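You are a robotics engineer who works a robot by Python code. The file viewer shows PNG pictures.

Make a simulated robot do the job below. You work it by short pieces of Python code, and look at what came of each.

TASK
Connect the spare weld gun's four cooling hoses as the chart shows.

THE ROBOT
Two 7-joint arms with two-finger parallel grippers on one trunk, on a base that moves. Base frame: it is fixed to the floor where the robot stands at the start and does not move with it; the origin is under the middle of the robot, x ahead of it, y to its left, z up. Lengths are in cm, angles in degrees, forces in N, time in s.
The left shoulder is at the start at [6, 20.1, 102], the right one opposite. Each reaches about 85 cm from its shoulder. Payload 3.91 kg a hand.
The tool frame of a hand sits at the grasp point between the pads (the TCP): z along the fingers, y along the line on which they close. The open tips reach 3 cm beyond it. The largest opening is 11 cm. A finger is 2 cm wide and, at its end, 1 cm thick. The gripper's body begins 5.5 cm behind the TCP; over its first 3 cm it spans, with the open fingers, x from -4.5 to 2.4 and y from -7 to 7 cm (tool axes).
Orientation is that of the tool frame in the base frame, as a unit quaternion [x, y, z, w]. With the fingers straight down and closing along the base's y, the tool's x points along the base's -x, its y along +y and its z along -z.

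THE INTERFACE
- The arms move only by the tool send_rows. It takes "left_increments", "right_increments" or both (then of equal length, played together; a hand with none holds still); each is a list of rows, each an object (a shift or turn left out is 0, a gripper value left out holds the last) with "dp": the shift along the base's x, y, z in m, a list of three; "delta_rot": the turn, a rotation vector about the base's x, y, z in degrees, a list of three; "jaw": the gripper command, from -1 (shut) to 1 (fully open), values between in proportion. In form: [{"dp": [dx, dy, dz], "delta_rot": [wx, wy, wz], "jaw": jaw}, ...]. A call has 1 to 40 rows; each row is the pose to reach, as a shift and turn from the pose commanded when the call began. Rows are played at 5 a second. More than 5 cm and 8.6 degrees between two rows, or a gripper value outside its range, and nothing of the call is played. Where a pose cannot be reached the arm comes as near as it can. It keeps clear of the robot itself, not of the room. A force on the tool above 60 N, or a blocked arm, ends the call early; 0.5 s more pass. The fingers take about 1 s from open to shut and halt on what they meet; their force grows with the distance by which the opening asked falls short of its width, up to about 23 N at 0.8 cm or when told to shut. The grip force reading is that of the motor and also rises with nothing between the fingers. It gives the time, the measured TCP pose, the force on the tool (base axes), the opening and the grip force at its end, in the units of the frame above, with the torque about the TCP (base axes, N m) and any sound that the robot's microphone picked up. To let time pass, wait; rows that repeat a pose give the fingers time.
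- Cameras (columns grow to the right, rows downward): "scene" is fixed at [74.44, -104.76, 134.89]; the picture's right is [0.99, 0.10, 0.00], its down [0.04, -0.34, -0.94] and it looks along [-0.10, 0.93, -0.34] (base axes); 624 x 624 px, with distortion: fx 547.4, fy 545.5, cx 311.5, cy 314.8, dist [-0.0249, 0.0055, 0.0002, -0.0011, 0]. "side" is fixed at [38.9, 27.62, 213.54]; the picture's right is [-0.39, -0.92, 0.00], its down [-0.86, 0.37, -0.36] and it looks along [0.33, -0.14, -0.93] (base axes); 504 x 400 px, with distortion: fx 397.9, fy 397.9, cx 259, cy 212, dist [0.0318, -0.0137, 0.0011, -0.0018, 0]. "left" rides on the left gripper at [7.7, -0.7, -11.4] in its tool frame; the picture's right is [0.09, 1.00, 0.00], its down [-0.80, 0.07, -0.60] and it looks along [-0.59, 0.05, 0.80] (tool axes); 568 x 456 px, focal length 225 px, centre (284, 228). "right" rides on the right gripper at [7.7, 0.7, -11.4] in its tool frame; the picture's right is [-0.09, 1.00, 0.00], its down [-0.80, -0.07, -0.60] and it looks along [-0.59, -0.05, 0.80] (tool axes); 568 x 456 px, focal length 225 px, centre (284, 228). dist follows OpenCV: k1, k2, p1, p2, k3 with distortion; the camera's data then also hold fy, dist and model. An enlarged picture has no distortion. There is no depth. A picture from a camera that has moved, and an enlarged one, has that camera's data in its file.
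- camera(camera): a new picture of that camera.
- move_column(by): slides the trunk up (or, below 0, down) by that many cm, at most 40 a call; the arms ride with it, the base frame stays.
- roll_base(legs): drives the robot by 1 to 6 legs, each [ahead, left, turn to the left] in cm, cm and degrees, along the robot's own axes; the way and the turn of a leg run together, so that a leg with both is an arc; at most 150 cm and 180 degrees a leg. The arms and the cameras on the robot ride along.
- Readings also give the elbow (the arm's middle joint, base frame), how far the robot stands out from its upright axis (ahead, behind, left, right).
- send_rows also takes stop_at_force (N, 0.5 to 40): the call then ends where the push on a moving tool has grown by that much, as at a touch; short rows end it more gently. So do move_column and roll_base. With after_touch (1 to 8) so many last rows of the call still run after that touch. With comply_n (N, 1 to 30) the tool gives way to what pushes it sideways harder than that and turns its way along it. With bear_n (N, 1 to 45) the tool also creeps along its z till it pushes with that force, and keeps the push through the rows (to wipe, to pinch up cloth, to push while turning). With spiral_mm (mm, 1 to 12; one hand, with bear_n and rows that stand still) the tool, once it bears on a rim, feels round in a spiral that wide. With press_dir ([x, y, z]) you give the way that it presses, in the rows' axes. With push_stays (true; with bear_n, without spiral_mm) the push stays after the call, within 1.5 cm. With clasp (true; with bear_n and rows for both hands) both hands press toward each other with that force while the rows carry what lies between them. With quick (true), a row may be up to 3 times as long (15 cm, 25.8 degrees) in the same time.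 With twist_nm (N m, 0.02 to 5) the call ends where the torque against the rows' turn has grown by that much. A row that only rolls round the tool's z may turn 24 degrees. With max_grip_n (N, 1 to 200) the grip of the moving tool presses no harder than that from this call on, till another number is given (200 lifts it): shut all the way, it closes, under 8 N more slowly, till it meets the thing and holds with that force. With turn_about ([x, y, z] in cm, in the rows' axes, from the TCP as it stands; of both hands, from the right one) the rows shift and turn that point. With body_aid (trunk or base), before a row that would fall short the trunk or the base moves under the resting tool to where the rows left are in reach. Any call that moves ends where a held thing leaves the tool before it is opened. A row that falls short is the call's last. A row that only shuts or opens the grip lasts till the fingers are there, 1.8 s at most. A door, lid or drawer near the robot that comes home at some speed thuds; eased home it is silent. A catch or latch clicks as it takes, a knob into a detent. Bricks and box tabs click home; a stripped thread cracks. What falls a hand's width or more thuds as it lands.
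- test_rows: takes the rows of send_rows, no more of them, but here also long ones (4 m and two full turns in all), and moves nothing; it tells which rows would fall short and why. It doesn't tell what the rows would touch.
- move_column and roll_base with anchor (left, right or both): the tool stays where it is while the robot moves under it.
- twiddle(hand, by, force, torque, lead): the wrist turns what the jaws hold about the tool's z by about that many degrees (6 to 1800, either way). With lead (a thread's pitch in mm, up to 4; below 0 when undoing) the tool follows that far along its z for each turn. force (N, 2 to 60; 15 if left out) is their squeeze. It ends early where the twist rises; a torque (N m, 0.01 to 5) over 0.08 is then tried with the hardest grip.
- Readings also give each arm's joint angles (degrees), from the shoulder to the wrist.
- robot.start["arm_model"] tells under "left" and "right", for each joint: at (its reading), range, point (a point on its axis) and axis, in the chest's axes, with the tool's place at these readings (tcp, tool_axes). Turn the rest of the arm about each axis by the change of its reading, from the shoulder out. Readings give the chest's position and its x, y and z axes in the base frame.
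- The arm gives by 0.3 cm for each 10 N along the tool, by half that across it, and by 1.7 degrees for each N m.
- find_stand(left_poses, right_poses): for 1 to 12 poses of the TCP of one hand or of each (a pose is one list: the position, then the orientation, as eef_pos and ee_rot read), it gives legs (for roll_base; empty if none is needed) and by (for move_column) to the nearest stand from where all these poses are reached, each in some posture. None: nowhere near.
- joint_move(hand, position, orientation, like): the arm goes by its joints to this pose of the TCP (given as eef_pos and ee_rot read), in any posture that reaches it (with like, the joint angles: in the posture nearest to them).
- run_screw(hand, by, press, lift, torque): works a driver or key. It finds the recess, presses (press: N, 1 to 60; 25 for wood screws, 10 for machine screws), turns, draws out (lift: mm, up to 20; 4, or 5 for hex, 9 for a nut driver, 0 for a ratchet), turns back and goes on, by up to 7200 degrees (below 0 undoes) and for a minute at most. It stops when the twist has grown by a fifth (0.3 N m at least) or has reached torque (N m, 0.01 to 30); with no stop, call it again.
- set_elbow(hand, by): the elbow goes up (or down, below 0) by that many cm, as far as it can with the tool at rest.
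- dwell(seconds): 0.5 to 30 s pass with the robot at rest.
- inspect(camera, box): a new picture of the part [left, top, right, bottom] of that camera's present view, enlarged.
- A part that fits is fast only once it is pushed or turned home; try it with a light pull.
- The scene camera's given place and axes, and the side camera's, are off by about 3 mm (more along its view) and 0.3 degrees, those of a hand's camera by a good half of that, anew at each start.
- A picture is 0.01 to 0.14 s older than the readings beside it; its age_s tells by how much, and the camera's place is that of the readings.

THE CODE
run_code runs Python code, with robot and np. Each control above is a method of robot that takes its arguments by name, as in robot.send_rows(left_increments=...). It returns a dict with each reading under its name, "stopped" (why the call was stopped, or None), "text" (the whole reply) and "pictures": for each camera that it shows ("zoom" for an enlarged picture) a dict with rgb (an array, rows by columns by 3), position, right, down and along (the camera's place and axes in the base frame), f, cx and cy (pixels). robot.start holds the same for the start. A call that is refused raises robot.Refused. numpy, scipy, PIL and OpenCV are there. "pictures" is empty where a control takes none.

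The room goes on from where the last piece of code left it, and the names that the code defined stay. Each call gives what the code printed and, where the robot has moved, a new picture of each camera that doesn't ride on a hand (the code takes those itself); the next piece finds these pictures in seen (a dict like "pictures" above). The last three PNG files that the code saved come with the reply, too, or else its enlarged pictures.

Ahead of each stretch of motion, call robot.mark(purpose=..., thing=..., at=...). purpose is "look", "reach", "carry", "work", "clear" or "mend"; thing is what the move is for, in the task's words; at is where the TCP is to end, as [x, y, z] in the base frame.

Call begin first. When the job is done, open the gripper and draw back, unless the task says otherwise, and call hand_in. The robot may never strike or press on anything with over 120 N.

Request:
begin()

```text
The code runs in /workdir/runs/start0.
t: 0.0
left_eef_pos: [36.2, 10.7, 126.02]
left_ee_rot: [0.0, 1.0, 0.0, -0.001]
left_contact_force: [0.1, 0.0, -0.4]
left_wrist_torque: [0.02, -0.02, 0.0]
left_gripper_width: 11.03
left_grasp_force: 0.0
left_joint angles: [-43.9, 13.4, -7.1, 66.1, -15.5, 112.1, 32.5]
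left_elbow: [11.85, 26.25, 134.69]
right_eef_pos: [36.58, -25.27, 125.93]
right_ee_rot: [0.0, 1.0, 0.0, -0.001]
right_contact_force: [-0.3, 0.2, 0.1]
right_wrist_torque: [-0.01, 0.03, -0.01]
right_gripper_width: 11.01
right_grasp_force: 0.1
right_joint angles: [-11.2, 4.6, 8.7, 67.0, -21.4, 114.0, 12.0]
right_elbow: [8.69, -30.75, 133.76]
trunk travel left (down, up): [-46.4, 12.6]
robot x, y, heading: [-0.27, -0.17, -0.3]
stands out: [41.3, 28.7, 34.1, 38.3]
chest position: [0.08, -0.01, 101.97]
chest axes: [[1.0, 0.0, -0.0012], [0.0, 1.0, 0.0003], [0.0012, -0.0003, 1.0]]
at 0 s; pictures: scene, side
```

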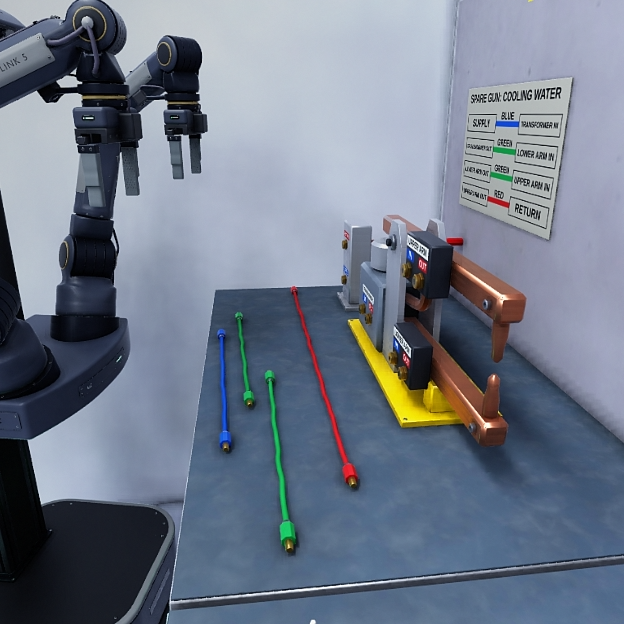

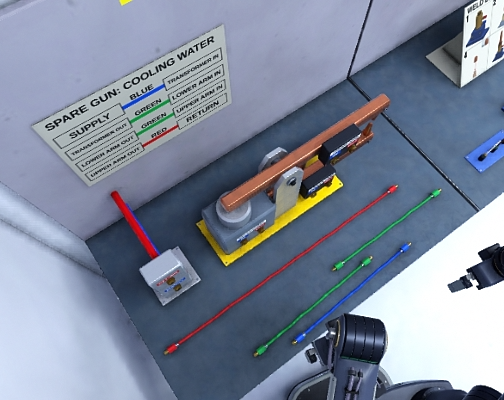

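```python
from PIL import Image
import json
print(robot.start.keys())
print({k:(v if k!='pictures' else None) for k,v in robot.start.items() if k not in('pictures','text')})
def save(p,name):
    Image.fromarray(p['rgb']).save(name)
r=robot.inspect(camera='scene',box=[450,70,590,245]); save(r['pictures']['zoom'],'chart.png')
print(r['pictures']['zoom']['rgb'].shape, {k:v for k,v in r['pictures']['zoom'].items() if k!='rgb'})
r=robot.inspect(camera='scene',box=[320,200,480,420]); save(r['pictures']['zoom'],'gun.png')
r=robot.inspect(camera='side',box=[120,130,380,380]); save(r['pictures']['zoom'],'side.png')
```

```text
dict_keys(['stopped', 'text', 't', 'left_eef_pos', 'left_ee_rot', 'left_contact_force', 'left_wrist_torque', 'left_gripper_width', 'left_grasp_force', 'left_joint angles', 'left_elbow', 'right_eef_pos', 'right_ee_rot', 'right_contact_force', 'right_wrist_torque', 'right_gripper_width', 'right_grasp_force', 'right_joint angles', 'right_elbow', 'trunk travel left (down, up)', 'robot x, y, heading', 'stands out', 'chest position', 'chest axes', 'pictures', 'arm_model'])
{'stopped': None, 't': 0.0, 'left_eef_pos': [36.2, 10.7, 126.02], 'left_ee_rot': [0.0, 1.0, 0.0, -0.001], 'left_contact_force': [0.1, 0.0, -0.4], 'left_wrist_torque': [0.02, -0.02, 0.0], 'left_gripper_width': 11.03, 'left_grasp_force': 0.0, 'left_joint angles': [-43.9, 13.4, -7.1, 66.1, -15.5, 112.1, 32.5], 'left_elbow': [11.85, 26.25, 134.69], 'right_eef_pos': [36.58, -25.27, 125.93], 'right_ee_rot': [0.0, 1.0, 0.0, -0.001], 'right_contact_force': [-0.3, 0.2, 0.1], 'right_wrist_torque': [-0.01, 0.03, -0.01], 'right_gripper_width': 11.01, 'right_grasp_force': 0.1, 'right_joint angles': [-11.2, 4.6, 8.7, 67.0, -21.4, 114.0, 12.0], 'right_elbow': [8.69, -30.75, 133.76], 'trunk travel left (down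, up)': [-46.4, 12.6], 'robot x, y, heading': [-0.27, -0.17, -0.3], 'stands out': [41.3, 28.7, 34.1, 38.3], 'chest position': [0.08, -0.01, 101.97], 'chest axes': [[1.0, 0.0, -0.0012], [0.0, 1.0, 0.0003], [0.0012, -0.0003, 1.0]], 'arm_model': {'left': {'at': [-43.95, 13.41, -7.05, 66.11, -15.45, 112.14, 32.51], 'range': [[-129.0, 129.0], [-84.0, 118.0], [-147.0, 147.0], [2.0, 152.0], [-164.0, 164.0], [-115.0, 115.0], [-172.0, 172.0]], 'point': [[5.89, 14.65, -15.09], [5.88, 20.17, 0.02], [7.56, 22.03, 9.85], [11.48, 26.35, 32.78], [19.27, 21.38, 36.55], [35.83, 10.82, 44.58], [35.84, 10.82, 37.58]], 'axis': [[-0.0011, 0.3432, 0.9393], [0.6943, 0.6763, -0.2463], [-0.1658, -0.1826, -0.9691], [0.6031, 0.7587, -0.2462], [-0.7806, 0.4977, -0.3782], [0.5375, 0.8433, 0.0005], [-0.0014, 0.0003, 1.0]], 'slides': [False, False, False, False, False, False, False], 'tcp': [35.86, 10.81, 24.08], 'tool_axes': [[-1.0, 0.0001, -0.0014], [0.0001, 1.0, -0.0003], [0.0014, -0.0003, -1.0]]}, 'right': {'at': [-11.24, 4.65, 8.66, 66.97, -21.43, 113.96, 12.05], 'range': [[-129.0, 129.0], [-84.0, 118.0], [-147.0, 147.0], [2.0, 152.0], [-164.0, 164.0], [-115.0, 115.0], [-172.0, 172.0]], 'point': [[5.89, -14.59, -15.08], [5.88, -20.11, 0.04], [6.67, -23.42, 9.59], [8.52, -31.15, 31.87], [17.44, -29.24, 35.94], [36.38, -25.18, 44.59], [36.39, -25.18, 37.59]], 'axis': [[0.0011, 0.3426, -0.9395], [-0.1954, 0.9214, 0.3358], [0.0783, -0.3266, 0.9419], [-0.3404, 0.8793, 0.3332], [0.893, 0.1913, 0.4075], [-0.2093, 0.9779, -0.0005], [0.0015, -0.0002, -1.0]], 'slides': [False, False, False, False, False, False, False], 'tcp': [36.41, -25.18, 24.08], 'tool_axes': [[-1.0, -0.0005, -0.0015], [-0.0005, 1.0, -0.0002], [0.0015, -0.0002, -1.0]]}}}
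(624, 624, 3) {'position': array([  74.44, -104.76,  134.89]), 'right': array([0.9946, 0.1033, 0.    ]), 'down': array([ 0.0355, -0.3419, -0.9391]), 'along': array([-0.097 ,  0.934 , -0.3438]), 'f': 1914.7, 'cx': -424.4, 'cy': 869.5, 'age_s': 0.033}
at 0 s; pictures: chart.png, gun.png, side.png
```

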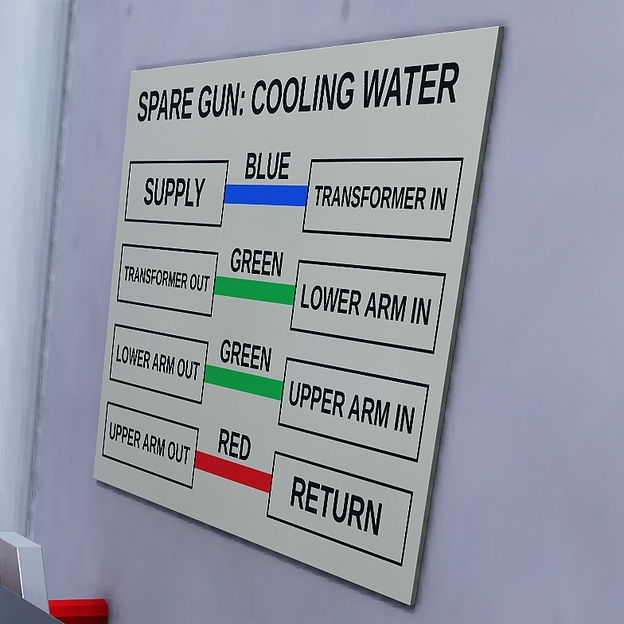

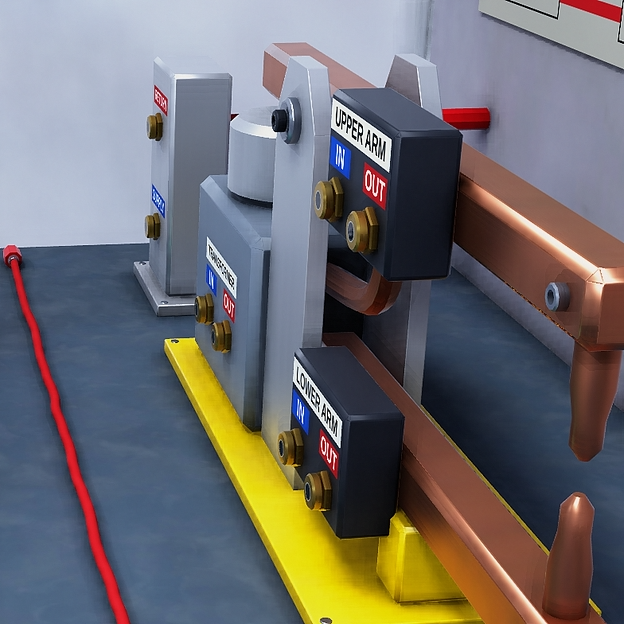

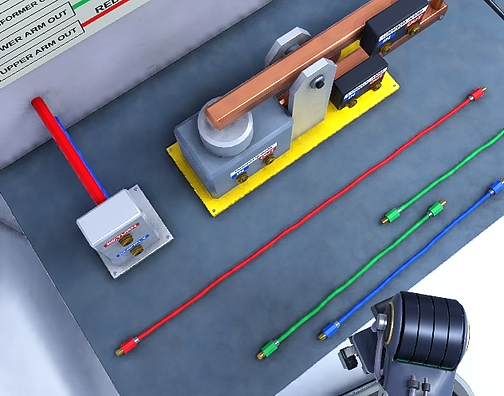

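```python
import pickle
Z={}
def zoom(cam,box,name):
    r=robot.inspect(camera=cam,box=box); p=r['pictures']['zoom']; save(p,name+'.png'); Z[name]=p; return p
def cam(c,name):
    r=robot.camera(camera=c); p=r['pictures'][c]; save(p,name+'.png'); Z[name]=p; return p
cam('left','L0'); cam('right','R0')
zoom('scene',[240,490,340,590],'plug0')
print({k:v for k,v in Z['L0'].items() if k!='rgb'})
print({k:v for k,v in robot.start['pictures']['scene'].items() if k!='rgb'})
```

```text
{'position': array([ 28.44,   9.98, 137.28]), 'right': array([-8.590e-02,  9.963e-01, -2.000e-04]), 'down': array([0.8015, 0.0692, 0.594 ]), 'along': array([ 0.5918,  0.0508, -0.8045]), 'f': 225.1, 'cx': 284.0, 'cy': 228.0, 'age_s': 0.039}
{'position': array([  74.44, -104.76,  134.89]), 'right': array([0.9946, 0.1033, 0.    ]), 'down': array([ 0.0355, -0.3419, -0.9391]), 'along': array([-0.097 ,  0.934 , -0.3438]), 'f': 547.4, 'cx': 311.5, 'cy': 314.8, 'fy': 545.5, 'dist': array([-0.0249,  0.0055,  0.0002, -0.0011,  0.    ]), 'model': 'radial', 'age_s': 0.033}
at 0 s; pictures: L0.png, R0.png, plug0.png
```

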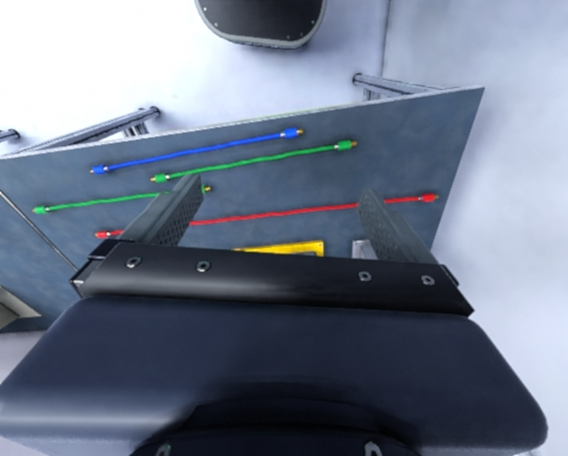

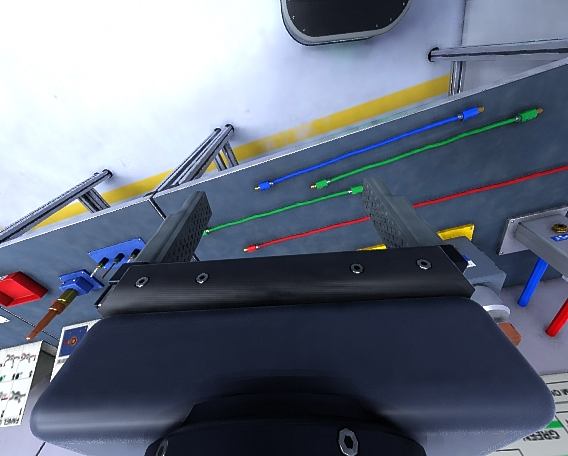

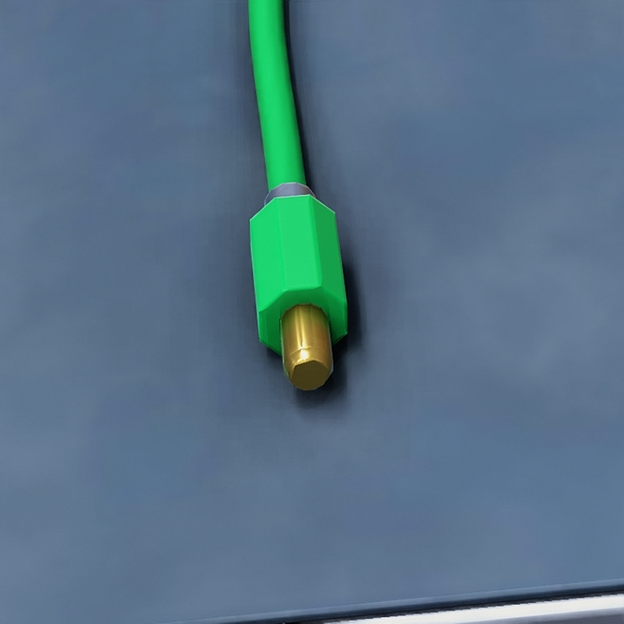

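```python
zoom('side',[135,235,215,315],'s_man')
zoom('side',[215,190,295,270],'s_tr')
zoom('side',[295,125,375,205],'s_arm')
```

```text
at 0 s; pictures: s_man.png, s_tr.png, s_arm.png
```

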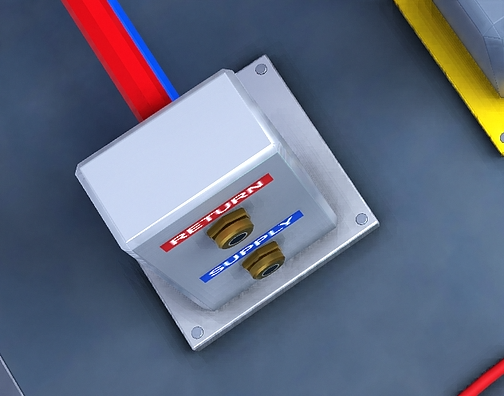

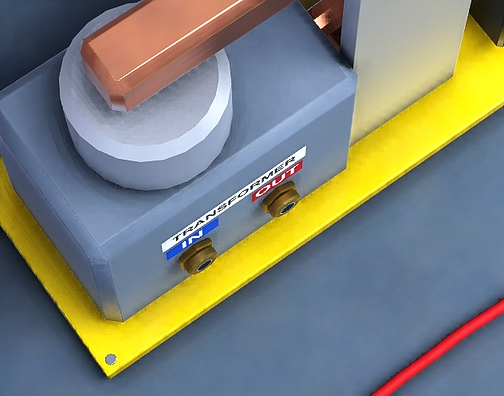

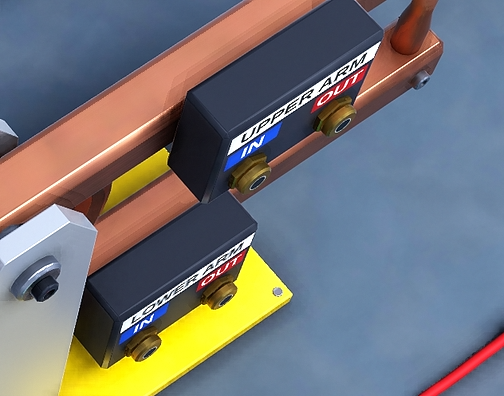

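```python
zoom('scene',[310,210,414,314],'c_man')
zoom('scene',[335,285,439,389],'c_tr')
zoom('scene',[370,215,474,319],'c_arm')
```

```text
at 0 s; pictures: c_man.png, c_tr.png, c_arm.png
```

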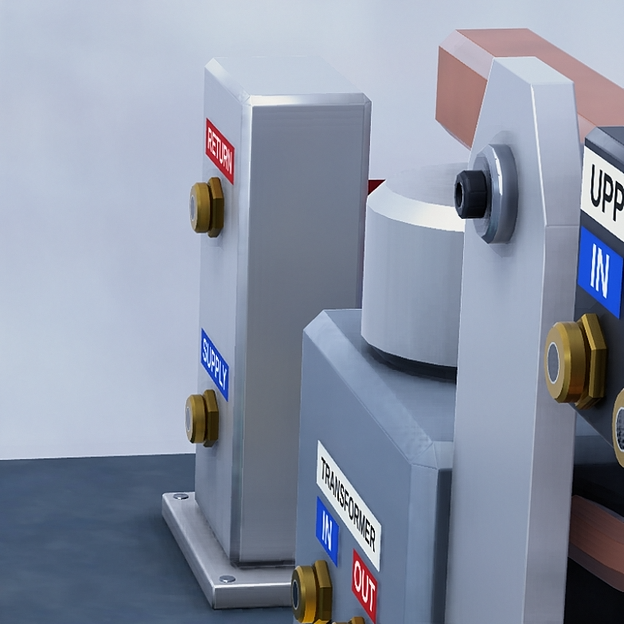

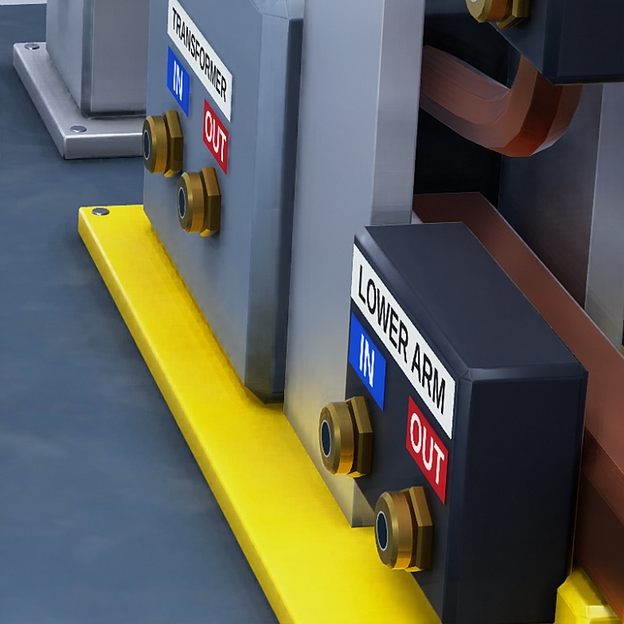

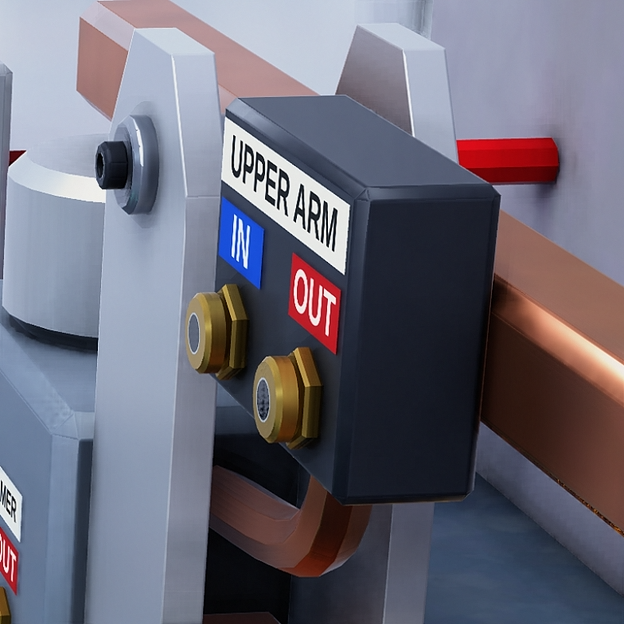

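```python
import cv2
np.set_printoptions(precision=2,suppress=True,linewidth=150)
def ray(p,u,v):
    if p.get('dist') is not None:
        K=np.array([[p['f'],0,p['cx']],[0,p.get('fy',p['f']),p['cy']],[0,0,1.]])
        x,y=cv2.undistortPoints(np.array([[[u,v]]],float),K,np.array(p['dist'],float))[0,0]
    else:
        x=(u-p['cx'])/p['f']; y=(v-p['cy'])/p.get('fy',p['f'])
    d=np.array(p['along'])+x*np.array(p['right'])+y*np.array(p['down'])
    return np.array(p['position'],float), d/np.linalg.norm(d)
def proj(p,X):
    d=np.array(X,float)-p['position']; z=d@p['along']; x=d@p['right']/z; y=d@p['down']/z
    if p.get('dist') is not None:
        k1,k2,p1,p2,k3=p['dist']; r2=x*x+y*y; s=1+k1*r2+k2*r2*r2+k3*r2**3
        x,y=x*s+2*p1*x*y+p2*(r2+2*x*x), y*s+p1*(r2+2*y*y)+2*p2*x*y
    return np.array([p['cx']+p['f']*x,p['cy']+p.get('fy',p['f'])*y])
def tri(*obs):
    A=np.zeros((3,3));b=np.zeros(3);R=[]
    for n,u,v in obs:
        o,d=ray(Z[n],u,v); M=np.eye(3)-np.outer(d,d); A+=M;b+=M@o;R.append((o,d))
    X=np.linalg.solve(A,b)
    return X,[round(float(np.linalg.norm(np.cross(X-o,d))),2) for o,d in R]
def onz(n,u,v,z):
    o,d=ray(Z[n],u,v); return o+d*(z-o[2])/d[2]
Z['scene0']=robot.start['pictures']['scene'];Z['side0']=robot.start['pictures']['side']
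OBS={'RET':[('s_man',238,239),('c_man',193.5,207.5)],
'SUP':[('s_man',270.5,270.5),('c_man',189,418.5)],
'TI':[('s_tr',204,265.5),('c_tr',146.5,144.5)],
'TO':[('s_tr',287.5,207.5),('c_tr',182,202.5)],
'LI':[('s_arm',150,352),('c_tr',326,438)],
'LO':[('s_arm',226,298.5),('c_tr',382,531)],
'UI':[('s_arm',257.5,182),('c_arm',193.5,333)],
'UO':[('s_arm',343,123.5),('c_arm',263,400)]}
P={}
for k,o in OBS.items():
    P[k],e=tri(*o); print(k,P[k],e)
print('screws')
print(tri(('s_tr',110.5,359),('c_tr',100,211)))
print(tri(('s_man',197,332),('c_man',181,495.5)))
print(tri(('s_man',361.5,218.5),('c_man',227,578.5)))
zoom('scene',[195,300,299,404],'c_p1')
zoom('scene',[195,380,299,484],'c_p2')
zoom('side',[310,200,420,290],'s_p1')
```

```text
RET [ 67.93  41.52 101.86] [0.28, 0.28]
SUP [67.92 41.55 91.86] [0.29, 0.29]
TI [73.4  17.49 91.85] [0.3, 0.3]
TO [74.88 11.01 91.88] [0.32, 0.32]
LI [79.61 -9.84 91.89] [0.28, 0.28]
LO [ 81.1 -16.3  91.9] [0.32, 0.32]
UI [ 80.71 -14.71 110.41] [0.27, 0.27]
UO [ 82.2  -21.17 110.42] [0.28, 0.28]
screws
(array([71.48, 25.14, 86.1 ]), [0.34, 0.34])
(array([67.37, 47.77, 86.11]), [0.35, 0.35])
(array([70.12, 35.67, 86.11]), [0.35, 0.35])
at 0 s; pictures: c_p1.png, c_p2.png, s_p1.png
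```

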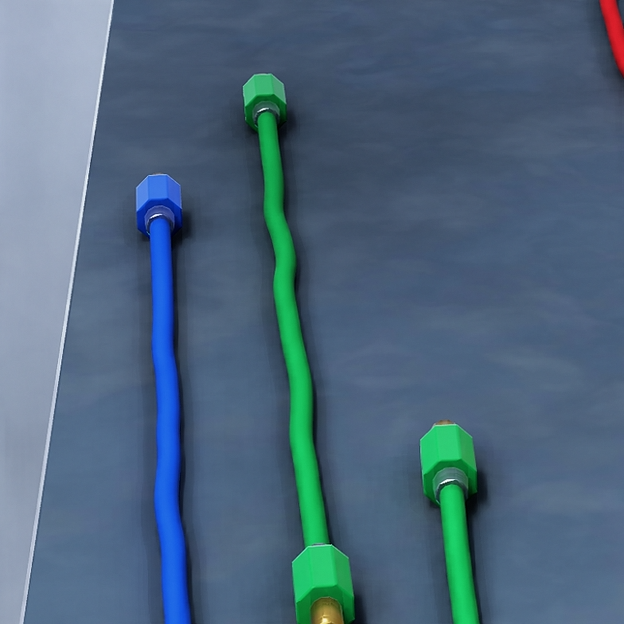

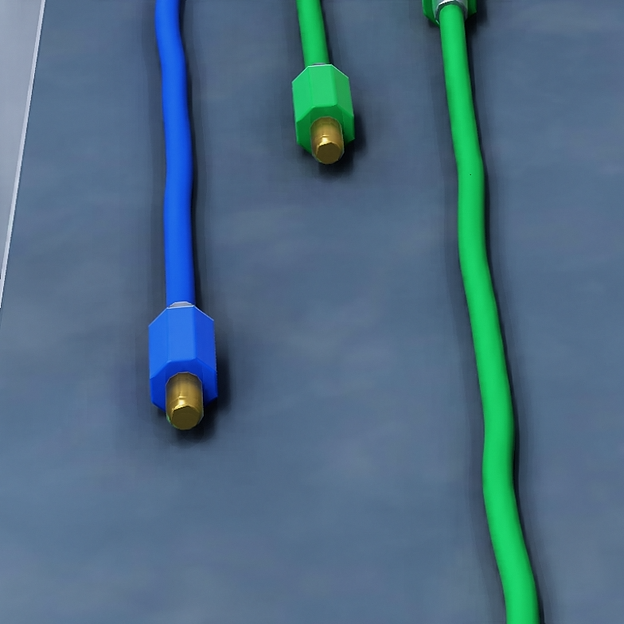

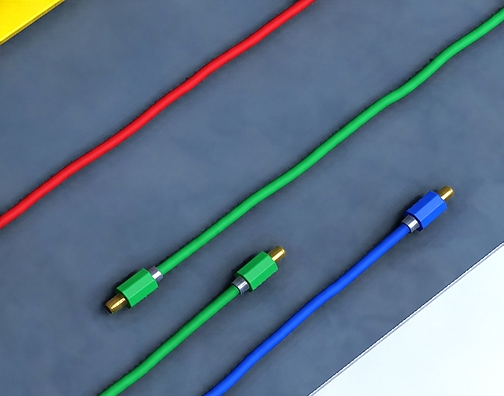

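```python
zoom('side',[325,225,415,295],'s_pa')
zoom('side',[240,310,324,376],'s_pb')
zoom('side',[370,160,454,226],'s_pc')
```

```text
at 0 s; pictures: s_pa.png, s_pb.png, s_pc.png
```

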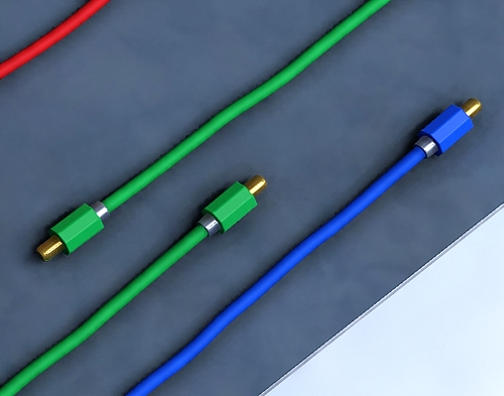

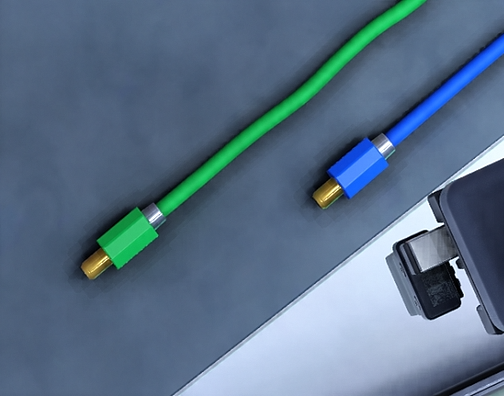

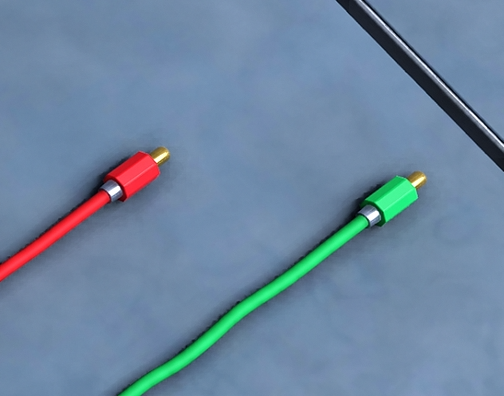

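```python
zoom('side',[135,315,219,381],'s_pd')
zoom('scene',[300,425,404,529],'c_p3')
zoom('scene',[240,250,344,354],'c_p4')
```

```text
at 0 s; pictures: s_pd.png, c_p3.png, c_p4.png
```

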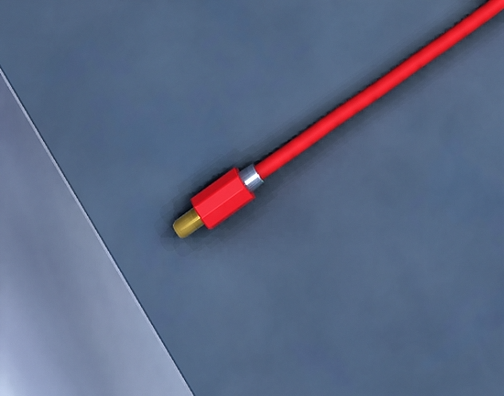

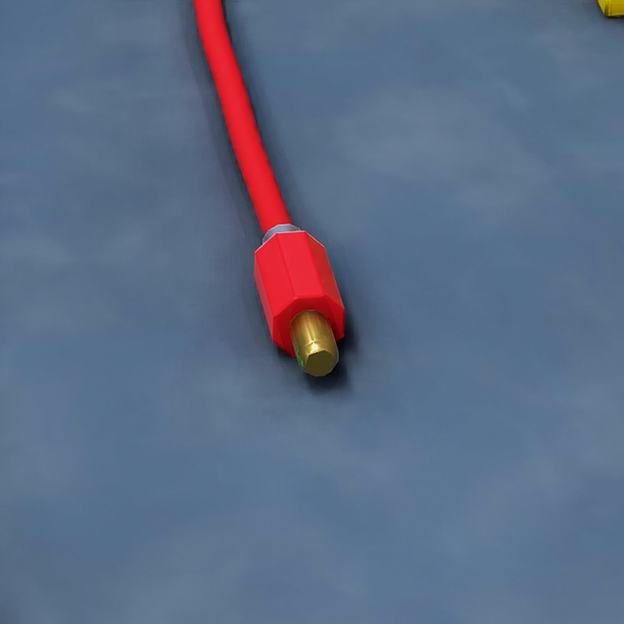

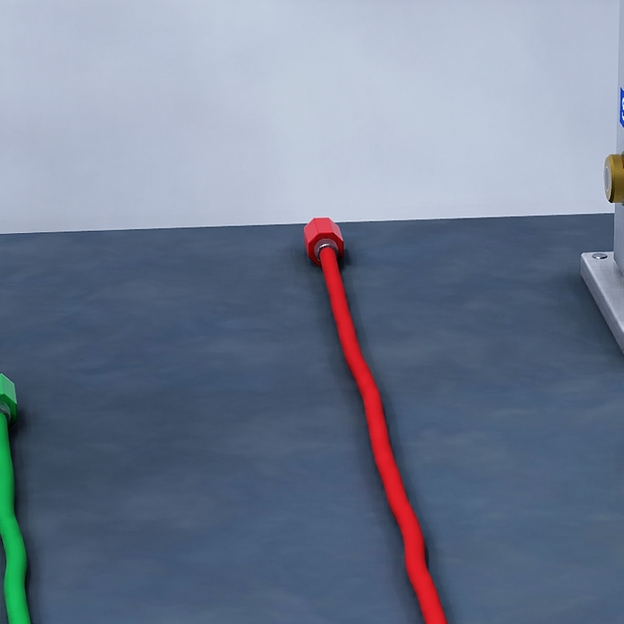

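```python
print('tips')
print('blue R',tri(('s_pa',477,102.5),('c_p2',185.5,418)))
print('g1 R',tri(('s_pa',262.5,180),('c_p2',328.5,153)))
print('g2 R',tri(('s_pc',422,176),('plug0',308.5,375)))
print('red R',tri(('s_pc',166,152),('c_p3',320,363)))
print('centres')
print('blue R',tri(('s_pa',447.5,128),('c_p2',182.5,357)))
print('g1 R',tri(('s_pa',231,206),('c_p2',324,107)))
print('g2 R',tri(('s_pc',391,199),('plug0',298,276)))
print('red R',tri(('s_pc',133,174.5),('c_p3',299,293)))
print('blue L',tri(('s_pb',358,168),('c_p1',159,204)))
print('g1 L',tri(('s_pb',127,238),('c_p1',265,100)))
print('g2 L',tri(('s_pa',77.5,227.5),('c_p1',448.5,463)))
print('red L',tri(('s_pd',223,198.5),('c_p4',324,241)))
```

```text
tips
blue R (array([ 53.92, -33.72,  85.77]), [0.29, 0.29])
g1 R (array([ 54.74, -19.68,  85.76]), [0.29, 0.29])
g2 R (array([ 66.75, -53.55,  85.77]), [0.28, 0.28])
red R (array([ 73.98, -40.48,  85.77]), [0.27, 0.27])
centres
blue R (array([ 53.21, -31.21,  85.96]), [0.29, 0.29])
g1 R (array([ 54.07, -17.18,  85.92]), [0.28, 0.28])
g2 R (array([ 66.18, -51.03,  85.86]), [0.28, 0.28])
red R (array([ 73.42, -37.93,  85.85]), [0.3, 0.3])
blue L (array([40.98, 12.99, 85.87]), [0.3, 0.3])
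g1 L (array([42.47, 25.16, 85.87]), [0.31, 0.31])
g2 L (array([56.42, -8.35, 85.89]), [0.31, 0.31])
red L (array([53.5 , 49.69, 85.76]), [0.34, 0.34])
at 0 s; pictures: none, as the robot has not moved
```

```python
from scipy.spatial.transform import Rotation as Rot, Slerp
from scipy.optimize import least_squares
pts=np.array([P[k][:2] for k in P]); c=pts.mean(0); w,V=np.linalg.eigh((pts-c).T@(pts-c)); nn=V[:,0]*np.sign(V[0,0])
A0=np.degrees(np.arctan2(nn[1],nn[0])); print('angle',A0,(pts-c)@nn)
U=np.array([nn[0],nn[1],0]);Vv=np.array([-nn[1],nn[0],0]);Zz=np.array([0,0,1.])
T=np.array([U,Vv,Zz])
def tb(X): return T@np.array(X,float)
def bt(x): return T.T@np.array(x,float)
for k in P: print(k,tb(P[k]))
print('edge',tb(onz('s_pa',262,394,84.9)),tb(onz('s_pa',503,203,84.9)),tb(onz('s_pb',175,395,84.9)),tb(onz('L0',485,87,84.9)),tb(onz('scene0',170,602,84.9)),tb(onz('scene0',215,290,84.9)))
print('legs',tb(onz('L0',357,80,0)),tb(onz('L0',152,112,0)),tb(onz('R0',433,56,0)),tb(onz('R0',226,130,0)))
print('base front',onz('L0',270,49,25),onz('R0',330,43,25),onz('L0',270,49,35),onz('R0',330,43,35))
zoom('scene',[0,0,220,220],'hands')
zoom('scene',[0,280,340,620],'body')
zoom('right',[30,0,560,300],'rz')
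```

```text
angle 12.820008433801023 [-0.   -0.    0.    0.01 -0.01  0.01 -0.01  0.  ]
RET [ 75.45  25.42 101.86]
SUP [75.45 25.45 91.86]
TI [75.45  0.77 91.85]
TO [75.46 -5.87 91.88]
LI [ 75.44 -27.26  91.89]
LO [ 75.46 -33.89  91.9 ]
UI [ 75.44 -32.25 110.41]
UO [ 75.45 -38.88 110.42]
edge [ 39.93 -23.27  84.9 ] [ 40.   -42.21  84.9 ] [39.96 17.5  84.9 ] [39.37 42.23 84.9 ] [ 39.4 -72.2  84.9] [39.29 42.21 84.9 ]
legs [42.46 39.26  0.  ] [ 41.96 -71.46   0.  ] [42.86 39.17  0.  ] [ 42.58 -71.73   0.  ]
base front [24.9   4.16 25.  ] [24.73 -6.32 25.  ] [25.22  4.68 35.  ] [25.11 -7.94 35.  ]
at 0 s; pictures: hands.png, body.png, rz.png
```

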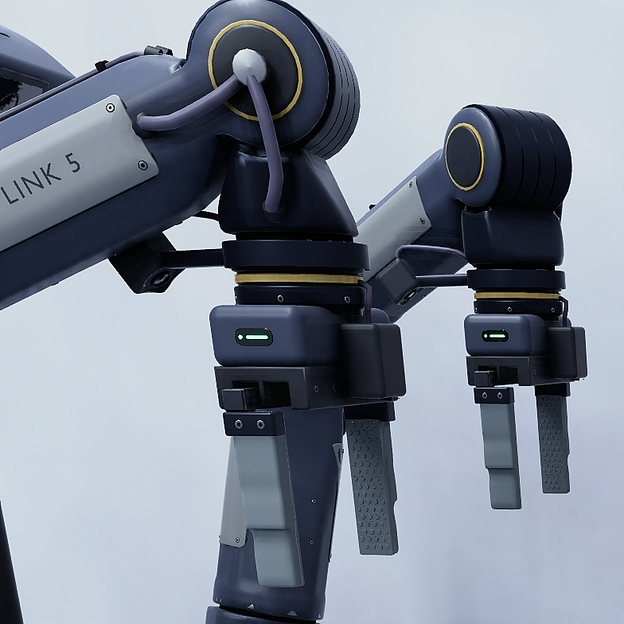

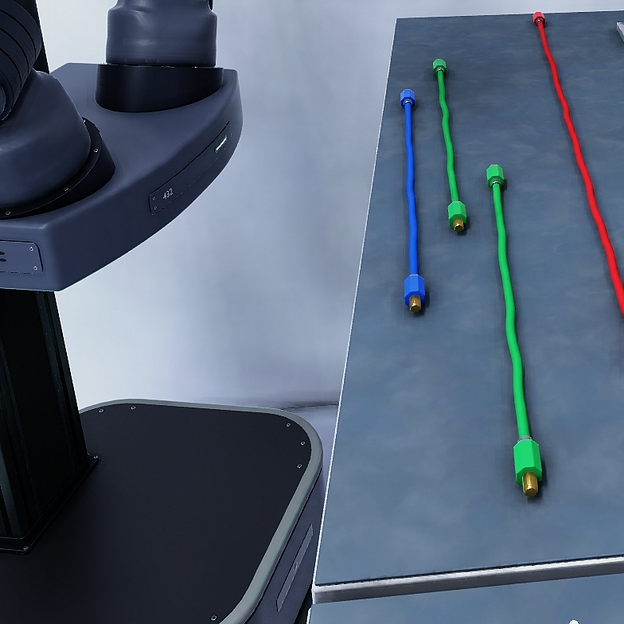

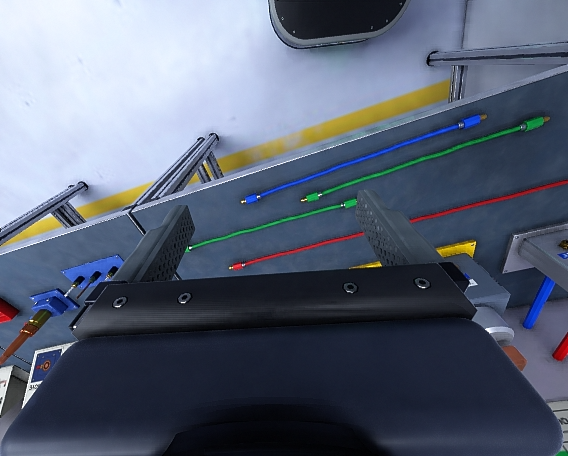

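```python
AM=robot.start['arm_model']
for s in AM:
    for k in ('at','range','point','axis','tcp','tool_axes'): AM[s][k]=np.array(AM[s][k],float)
    AM[s]['axis']/=np.linalg.norm(AM[s]['axis'],axis=1)[:,None]
def rodr(a,t):
    K=np.array([[0,-a[2],a[1]],[a[2],0,-a[0]],[-a[1],a[0],0]]); return np.eye(3)+np.sin(t)*K+(1-np.cos(t))*K@K
def fk(s,q,full=False):
    m=AM[s];R=np.eye(3);t=np.zeros(3);pp=[];aa=[]
    for i in range(7):
        pp.append(R@m['point'][i]+t);aa.append(R@m['axis'][i])
        Ri=rodr(m['axis'][i],np.radians(q[i]-m['at'][i]))
        t=t+R@(m['point'][i]-Ri@m['point'][i]);R=R@Ri
    p=R@m['tcp']+t;Rt=R@m['tool_axes'].T
    return (p,Rt,np.array(pp),np.array(aa)) if full else (p,Rt)
def ik(s,p,R,q0,it=60,center=0.0):
    m=AM[s];lo,hi=m['range'].T;q=np.array(q0,float)
    for k in range(it):
        pc,Rc,pp,aa=fk(s,q,True)
        e=np.r_[p-pc,Rot.from_matrix(R@Rc.T).as_rotvec()*20]
        J=np.vstack([np.cross(aa,pc-pp).T,aa.T*20])
        Jp=J.T@np.linalg.inv(J@J.T+1.0*np.eye(6))
        dq=Jp@e
        if center and k<it-8:
            x=(q-(lo+hi)/2)/((hi-lo)/2); g=-np.sign(x)*np.abs(x)**5
            dq+=(np.eye(7)-np.linalg.pinv(J)@J)@g*center
        n=np.abs(dq).max()
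        if n>0.3:dq*=0.3/n
        q=np.clip(q+np.degrees(dq),lo+1,hi-1)
        if not center and np.linalg.norm(e)<0.02:break
    pc,Rc=fk(s,q)
    err=np.linalg.norm(np.r_[p-pc,Rot.from_matrix(R@Rc.T).as_rotvec()*20])
    return q,err,np.minimum(q-lo,hi-q).min()
TH=30.
def hand_R(yaw,th=None):
    # plug points along heading yaw; fingers lean th from vertical toward it
    th=np.radians(TH if th is None else th);y=np.radians(yaw);d=np.array([np.cos(y),np.sin(y),0])
    z=d*np.sin(th)-Zz*np.cos(th);x=-d*np.cos(th)-Zz*np.sin(th)
    return np.array([x,np.cross(z,x),z]).T
PL={'blue':((42.85,3.55),(44.95,-42.25)),'g1':((47,15.1),(48.9,-28.8)),'g2':((53.2,-20.7),(53.2,-64.5)),'red':((63.2,36.5),(63.2,-53.3))}
CON={'blue':('SUP','TI'),'g1':('TO','LI'),'g2':('UI','LO'),'red':('RET','UO')}
def evals(su,sv,h,names,verbose=True):
    ch=np.array([su,sv,102+h]);worst=99
    for n in names:
        for i,s in enumerate(('left','right')):
            R=hand_R(90 if i==0 else -90);p=np.r_[PL[n][i],86]-2.3*R[:,2]-ch
            q,e,m=ik(s,p,R,AM[s]['at'],center=0.3)
            R2=hand_R(0);p2=tb(P[CON[n][i]])-[1.3,0,0]-2.3*R2[:,2]-ch
            q2,e2,m2=ik(s,p2,R2,AM[s]['at'],center=0.3)
            if verbose: print(n,s,'pick',q.round(),round(e,1),round(m),'| port',q2.round(),round(e2,1),round(m2))
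for su,sv,h in [(14,-12,0),(14,-12,10),(18,-12,8)]:
    print(su,sv,h);evals(su,sv,h,PL)
print(onz('scene0',129,335,88),onz('scene0',129,350,85))
```

```text
14 -12 0
blue left pick [-84.  56. -60. 129.   5.  44. 113.] 0.0 23 | port [  6.  31. -16.  87.   1.  28. -23.] 0.0 65
blue right pick [-38.  26. -37. 134. -56.  43. 141.] 0.0 18 | port [-38.  61.   2.  65. -47.  50.  63.] 0.0 57
g1 left pick [-63.  47. -64. 130. -17.  33. 110.] 0.0 22 | port [-33.  44. -18.  90. -32.  30.  42.] 0.0 62
g1 right pick [-69.  52. -54. 120.  -8.  45. 118.] 0.0 32 | port [-13.  36.  -4.  94. -45.  29.  41.] 0.0 58
g2 left pick [-76.  79. -51.  73.  15.  80. 124.] 0.0 35 | port [-48.  80. -10.   3. -25.  93.  38.] 3.2 1
g2 right pick [  5.  28. -31. 105. -54.  35. 102.] 0.0 47 | port [ -5.  32.  -4.  95. -38.  27.  27.] 0.0 57
red left pick [-10.  45. -45.  88. -26.  40.  88.] 0.0 64 | port [ -2.  25. -21.  79.  -1.  44. -19.] 0.0 71
red right pick [-12.  41. -32.  94. -41.  46. 106.] 0.0 58 | port [ -3.  21.   2.  75. -24.  57.   8.] 0.0 58
14 -12 10
blue left pick [-74.  74. -49. 128.  22.  28. 106.] 0.0 24 | port [ 15.  41.  -9.  89.  -2.  15. -23.] 0.0 63
blue right pick [-43.  62. -52. 133. -37.   9. 135.] 0.0 19 | port [-37.  70.  -3.  68. -51.  39.  71.] 0.0 48
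g1 left pick [-51.  67. -55. 129.   4.  14. 101.] 0.0 23 | port [-34.  56. -24.  92. -34.  15.  49.] 0.0 60
g1 right pick [-64.  72. -50. 119.   9.  30. 111.] 0.0 33 | port [-18.  48. -17.  97. -51.  13.  52.] 0.0 55
g2 left pick [-73.  89. -46.  72.  19.  70. 127.] 0.0 29 | port [-49.  70. -12.  37. -26.  67.  49.] 0.0 35
g2 right pick [ -0.  50. -47. 104. -42.  15. 102.] 0.0 48 | port [ -8.  45. -14.  97. -43.  11.  36.] 0.0 55
red left pick [ -6.  59. -46.  88. -21.  28.  90.] 0.0 59 | port [  6.  31. -16.  87.   1.  28. -23.] 0.0 65
red right pick [-12.  58. -41.  93. -31.  31. 107.] 0.0 59 | port [  0.  24.  -0.  87. -27.  40.  11.] 0.0 65
18 -12 8
blue left pick [-82.  70. -49. 135.  23.  29. 108.] 0.0 17 | port [ 15.  34. -10.  98.  -1.  13. -26.] 0.0 54
blue right pick [ -7.  38.  -8. 142. -89.  45. 171.] 2.7 1 | port [-41.  65.  -4.  77. -53.  39.  77.] 0.0 53
g1 left pick [-57.  64. -57. 137.   3.  12. 101.] 0.0 15 | port [-39.  51. -27. 101. -38.  13.  56.] 0.0 51
g1 right pick [-70.  68. -51. 127.  11.  30. 110.] 0.0 25 | port [-23.  42. -20. 106. -56.  11.  59.] 0.0 46
g2 left pick [-80.  86. -47.  80.  21.  70. 127.] 0.0 32 | port [-54.  63. -12.  47. -27.  66.  54.] 0.0 45
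g2 right pick [ -2.  44. -50. 112. -53.  12. 109.] 0.0 40 | port [-12.  38. -18. 106. -48.   9.  41.] 0.0 46
red left pick [ -9.  53. -49.  97. -24.  24.  92.] 0.0 55 | port [  2.  24. -20.  95.   1.  28. -25.] 0.0 57
red right pick [-16.  52. -44. 102. -35.  28. 110.] 0.0 50 | port [ -1.  17.  -0.  94. -27.  41.  12.] 0.0 58
[21.46  5.07 88.  ] [21.79  3.46 85.  ]
at 0 s; pictures: none, as the robot has not moved
```

```python
from scipy.interpolate import CubicSpline, PchipInterpolator
from scipy.spatial.transform import RotationSpline
S={'last':robot.start}
def upd(r):
    if 'left_eef_pos' in r or 'right_eef_pos' in r:
        d=dict(S['last']); d.update({k:v for k,v in r.items() if k!='pictures'}); S['last']=d
    return r
def pose(h):
    r=S['last']; return np.array(r[h+'_eef_pos'],float),Rot.from_quat(r[h+'_ee_rot']).as_matrix()
def tpose(h):
    p,R=pose(h); return T@p,T@R
def jawv(w): return float(np.clip(w/11*2-1,-1,1))
def mkpath(keys,ts=None):
    # keys: list of (p,R,jaw) in the bench frame
    ts=np.linspace(0,1,len(keys)) if ts is None else np.array(ts,float)
    ps=np.array([k[0] for k in keys]); f=PchipInterpolator(ts,ps) if len(keys)>2 else (lambda t: ps[0]+(ps[1]-ps[0])*t)
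    R0=keys[0][1]; rv=np.array([Rot.from_matrix(k[1]@R0.T).as_rotvec() for k in keys])
    g=PchipInterpolator(ts,rv) if len(keys)>2 else (lambda t: rv[1]*t)
    js=[k[2] for k in keys]
    def F(t):
        j=None if js[-1] is None else float(np.interp(t,ts,js))
        return f(t),Rot.from_rotvec(g(t)).as_matrix()@R0,j
    return F
def ease(x): return 0.35*x+0.65*(3*x*x-2*x**3)
def rows_of(F,n,base,M=None,es=ease):
    M=T.T if M is None else M
    p0,R0=base;out=[]
    for i in range(1,n+1):
        p,R,j=F(es(i/n))
        row={'dp':[float(x) for x in M@(p-p0)/100],'delta_rot':[float(x) for x in M@Rot.from_matrix(R@R0.T).as_rotvec(degrees=True)]}
        if j is not None: row['jaw']=j
        out.append(row)
    return out
def steps(rows):
    p=np.array([[0,0,0]]+[r['dp'] for r in rows])*100;R=Rot.from_rotvec([[0,0,0]]+[r['delta_rot'] for r in rows],degrees=True)
    return np.linalg.norm(np.diff(p,axis=0),axis=1).max(),np.degrees((R[1:]*R[:-1].inv()).magnitude()).max()
def build(Fs,bases=None,vmax=3.6,wmax=7.5,nmin=2,M=None):
    for n in range(nmin,41):
        d={h+'_increments':rows_of(F,n,(bases or {}).get(h) or tpose(h),M) for h,F in Fs.items()}
        st=np.max([steps(r) for r in d.values()],axis=0)
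        if st[0]<=vmax and st[1]<=wmax: return d
    return d
GZ=2.35  # plug centre along tool z
def tcp_for(c,R): return np.array(c,float)-GZ*R[:,2]
def virt(su,sv,h,seq):
    # test as if the robot stood at (su,sv), trunk +h ; valid while the robot is at its start
    d={}
    for s in seq:
        p0,R0=pose(s); rows=[]
        for p,R in seq[s]:
            rows.append({'dp':list((p-[su,sv,h]-p0)/100),'delta_rot':list(Rot.from_matrix(R@R0.T).as_rotvec(degrees=True))})
        d[s+'_increments']=rows
    return robot.test_rows(**d)['text']
def seq_for(n):
    seq={}
    for i,s in enumerate(('left','right')):
        sg=1 if i==0 else -1
        c=np.r_[PL[n][i],86];e=tb(P[CON[n][i]])-[1.3,0,0]
        L=[(c+[0,-sg*3,7],90*sg),(c,90*sg),(c+[3,0,8],90*sg),((c+e)/2+[0,sg*3,8],45*sg),(e+[-4,0,0],0),(e,0)]
        seq[s]=[(tcp_for(x,hand_R(y)),hand_R(y)) for x,y in L]
    return seq
for st in [(14,-12,0),(14,-12,6),(12,-8,6)]:
    for n in ('blue','g1','red'):
        print(st,n,virt(*st,seq_for(n)))
```

```text
(14, -12, 0) blue every row is in reach
(14, -12, 0) g1 every row is in reach
(14, -12, 0) red every row is in reach
(14, -12, 6) blue every row is in reach
(14, -12, 6) g1 every row is in reach
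(14, -12, 6) red every row is in reach
(12, -8, 6) blue every row is in reach
(12, -8, 6) g1 every row is in reach
(12, -8, 6) red every row is in reach
at 0 s; pictures: scene, side
```

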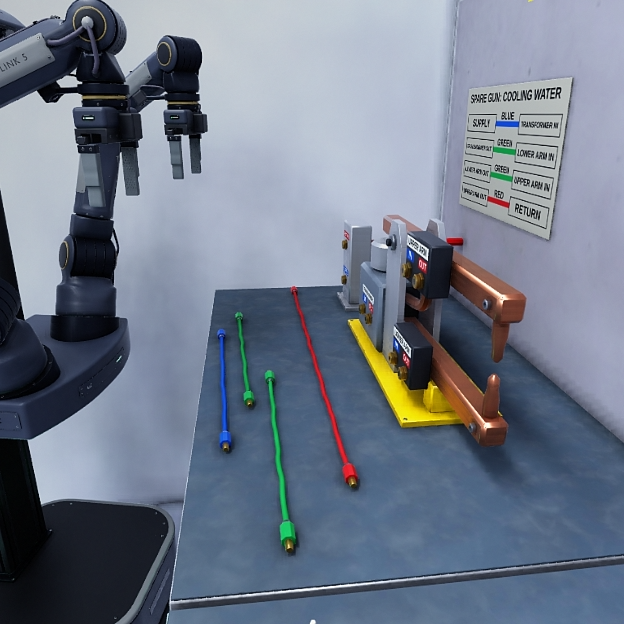

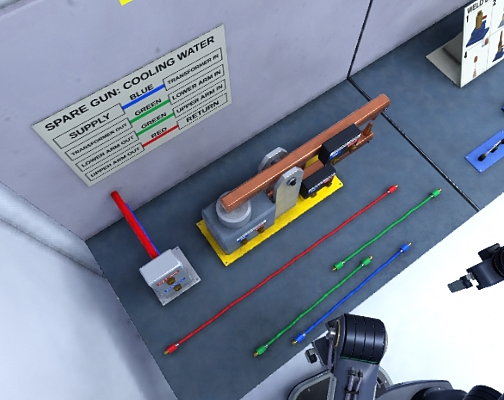

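```python
from PIL import ImageDraw
def finger_pts(h,w=None):
    p,R=pose(h); w=S['last'][h+'_gripper_width'] if w is None else w
    return [p+R@np.array([x,s*(w/2+t),3.0]) for s in(-1,1) for t in (0,1) for x in (-1,1)]
def overlay(name,pts,out=None,col=(255,0,255),scale=1):
    p=Z[name];im=Image.fromarray(p['rgb'])
    if scale!=1: im=im.resize((im.width*scale,im.height*scale),Image.BICUBIC)
    d=ImageDraw.Draw(im)
    for X in pts:
        u,v=(proj(p,X)+0.5)*scale-0.5; d.ellipse([u-1.5,v-1.5,u+1.5,v+1.5],fill=col)
    im.save(out or name+'_o.png')
zoom('scene',[60,125,164,229],'c_fr');zoom('scene',[130,100,234,204],'c_fl');zoom('side',[420,250,504,316],'s_fr')
overlay('c_fr',finger_pts('right'));overlay('c_fl',finger_pts('left'));overlay('s_fr',finger_pts('right'))
for n,h in(('c_fr','right'),('c_fl','left'),('s_fr','right')): print(n,[proj(Z[n],X).round(1).tolist() for X in finger_pts(h)])
for n,im,a,b in [('blue R','s_pa',(477,102.5),(424,150)),('g1 R','s_pa',(262.5,180),(207,227)),('g2 L','s_pa',(43,254),(103,208)),('g2 R','s_pc',(422,176),(368,217)),('red R','s_pc',(166,152),(109,191)),('blue L','s_pb',(319,201),(387,143)),('g1 L','s_pb',(87,272),(157,213)),('red L','s_pd',(178,230),(256,175))]:
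    x,y=tb(onz(im,*a,85.87)),tb(onz(im,*b,85.87)); d=x-y; print(n,x,y,np.linalg.norm(d).round(2),np.degrees(np.arctan2(d[1],d[0])).round(1))
```

```text
c_fr [[273.5, 486.1], [193.0, 484.6], [254.1, 492.7], [172.6, 491.2], [460.1, 422.8], [388.7, 421.6], [474.9, 417.7], [404.2, 416.6]]
c_fl [[327.3, 468.3], [270.3, 467.5], [317.8, 471.4], [260.4, 470.7], [422.2, 436.6], [370.0, 436.0], [430.0, 434.0], [378.2, 433.4]]
s_fr [[444.1, 93.2], [474.7, 140.2], [465.7, 83.2], [496.4, 130.1], [201.3, 204.5], [230.6, 253.2], [178.9, 214.8], [208.1, 263.7]]
blue R [ 45.38 -44.77  85.87] [ 45.08 -40.21  85.87] 4.57 -86.3
g1 R [ 49.29 -31.29  85.87] [ 49.07 -26.8   85.87] 4.5 -87.2
g2 L [ 53.43 -18.05  85.87] [ 53.48 -22.63  85.87] 4.58 90.6
g2 R [ 53.48 -66.97  85.87] [ 53.46 -62.55  85.87] 4.42 -89.7
red R [ 63.41 -55.88  85.87] [ 63.51 -51.46  85.87] 4.42 -91.3
blue L [43.04  6.18 85.87] [43.24  1.63 85.87] 4.55 92.5
g1 L [47.18 17.7  85.87] [47.39 13.18 85.87] 4.52 92.7
red L [63.55 39.17 85.87] [63.5  34.62 85.87] 4.56 89.3
at 0 s; pictures: c_fr_o.png, c_fl_o.png, s_fr_o.png
```

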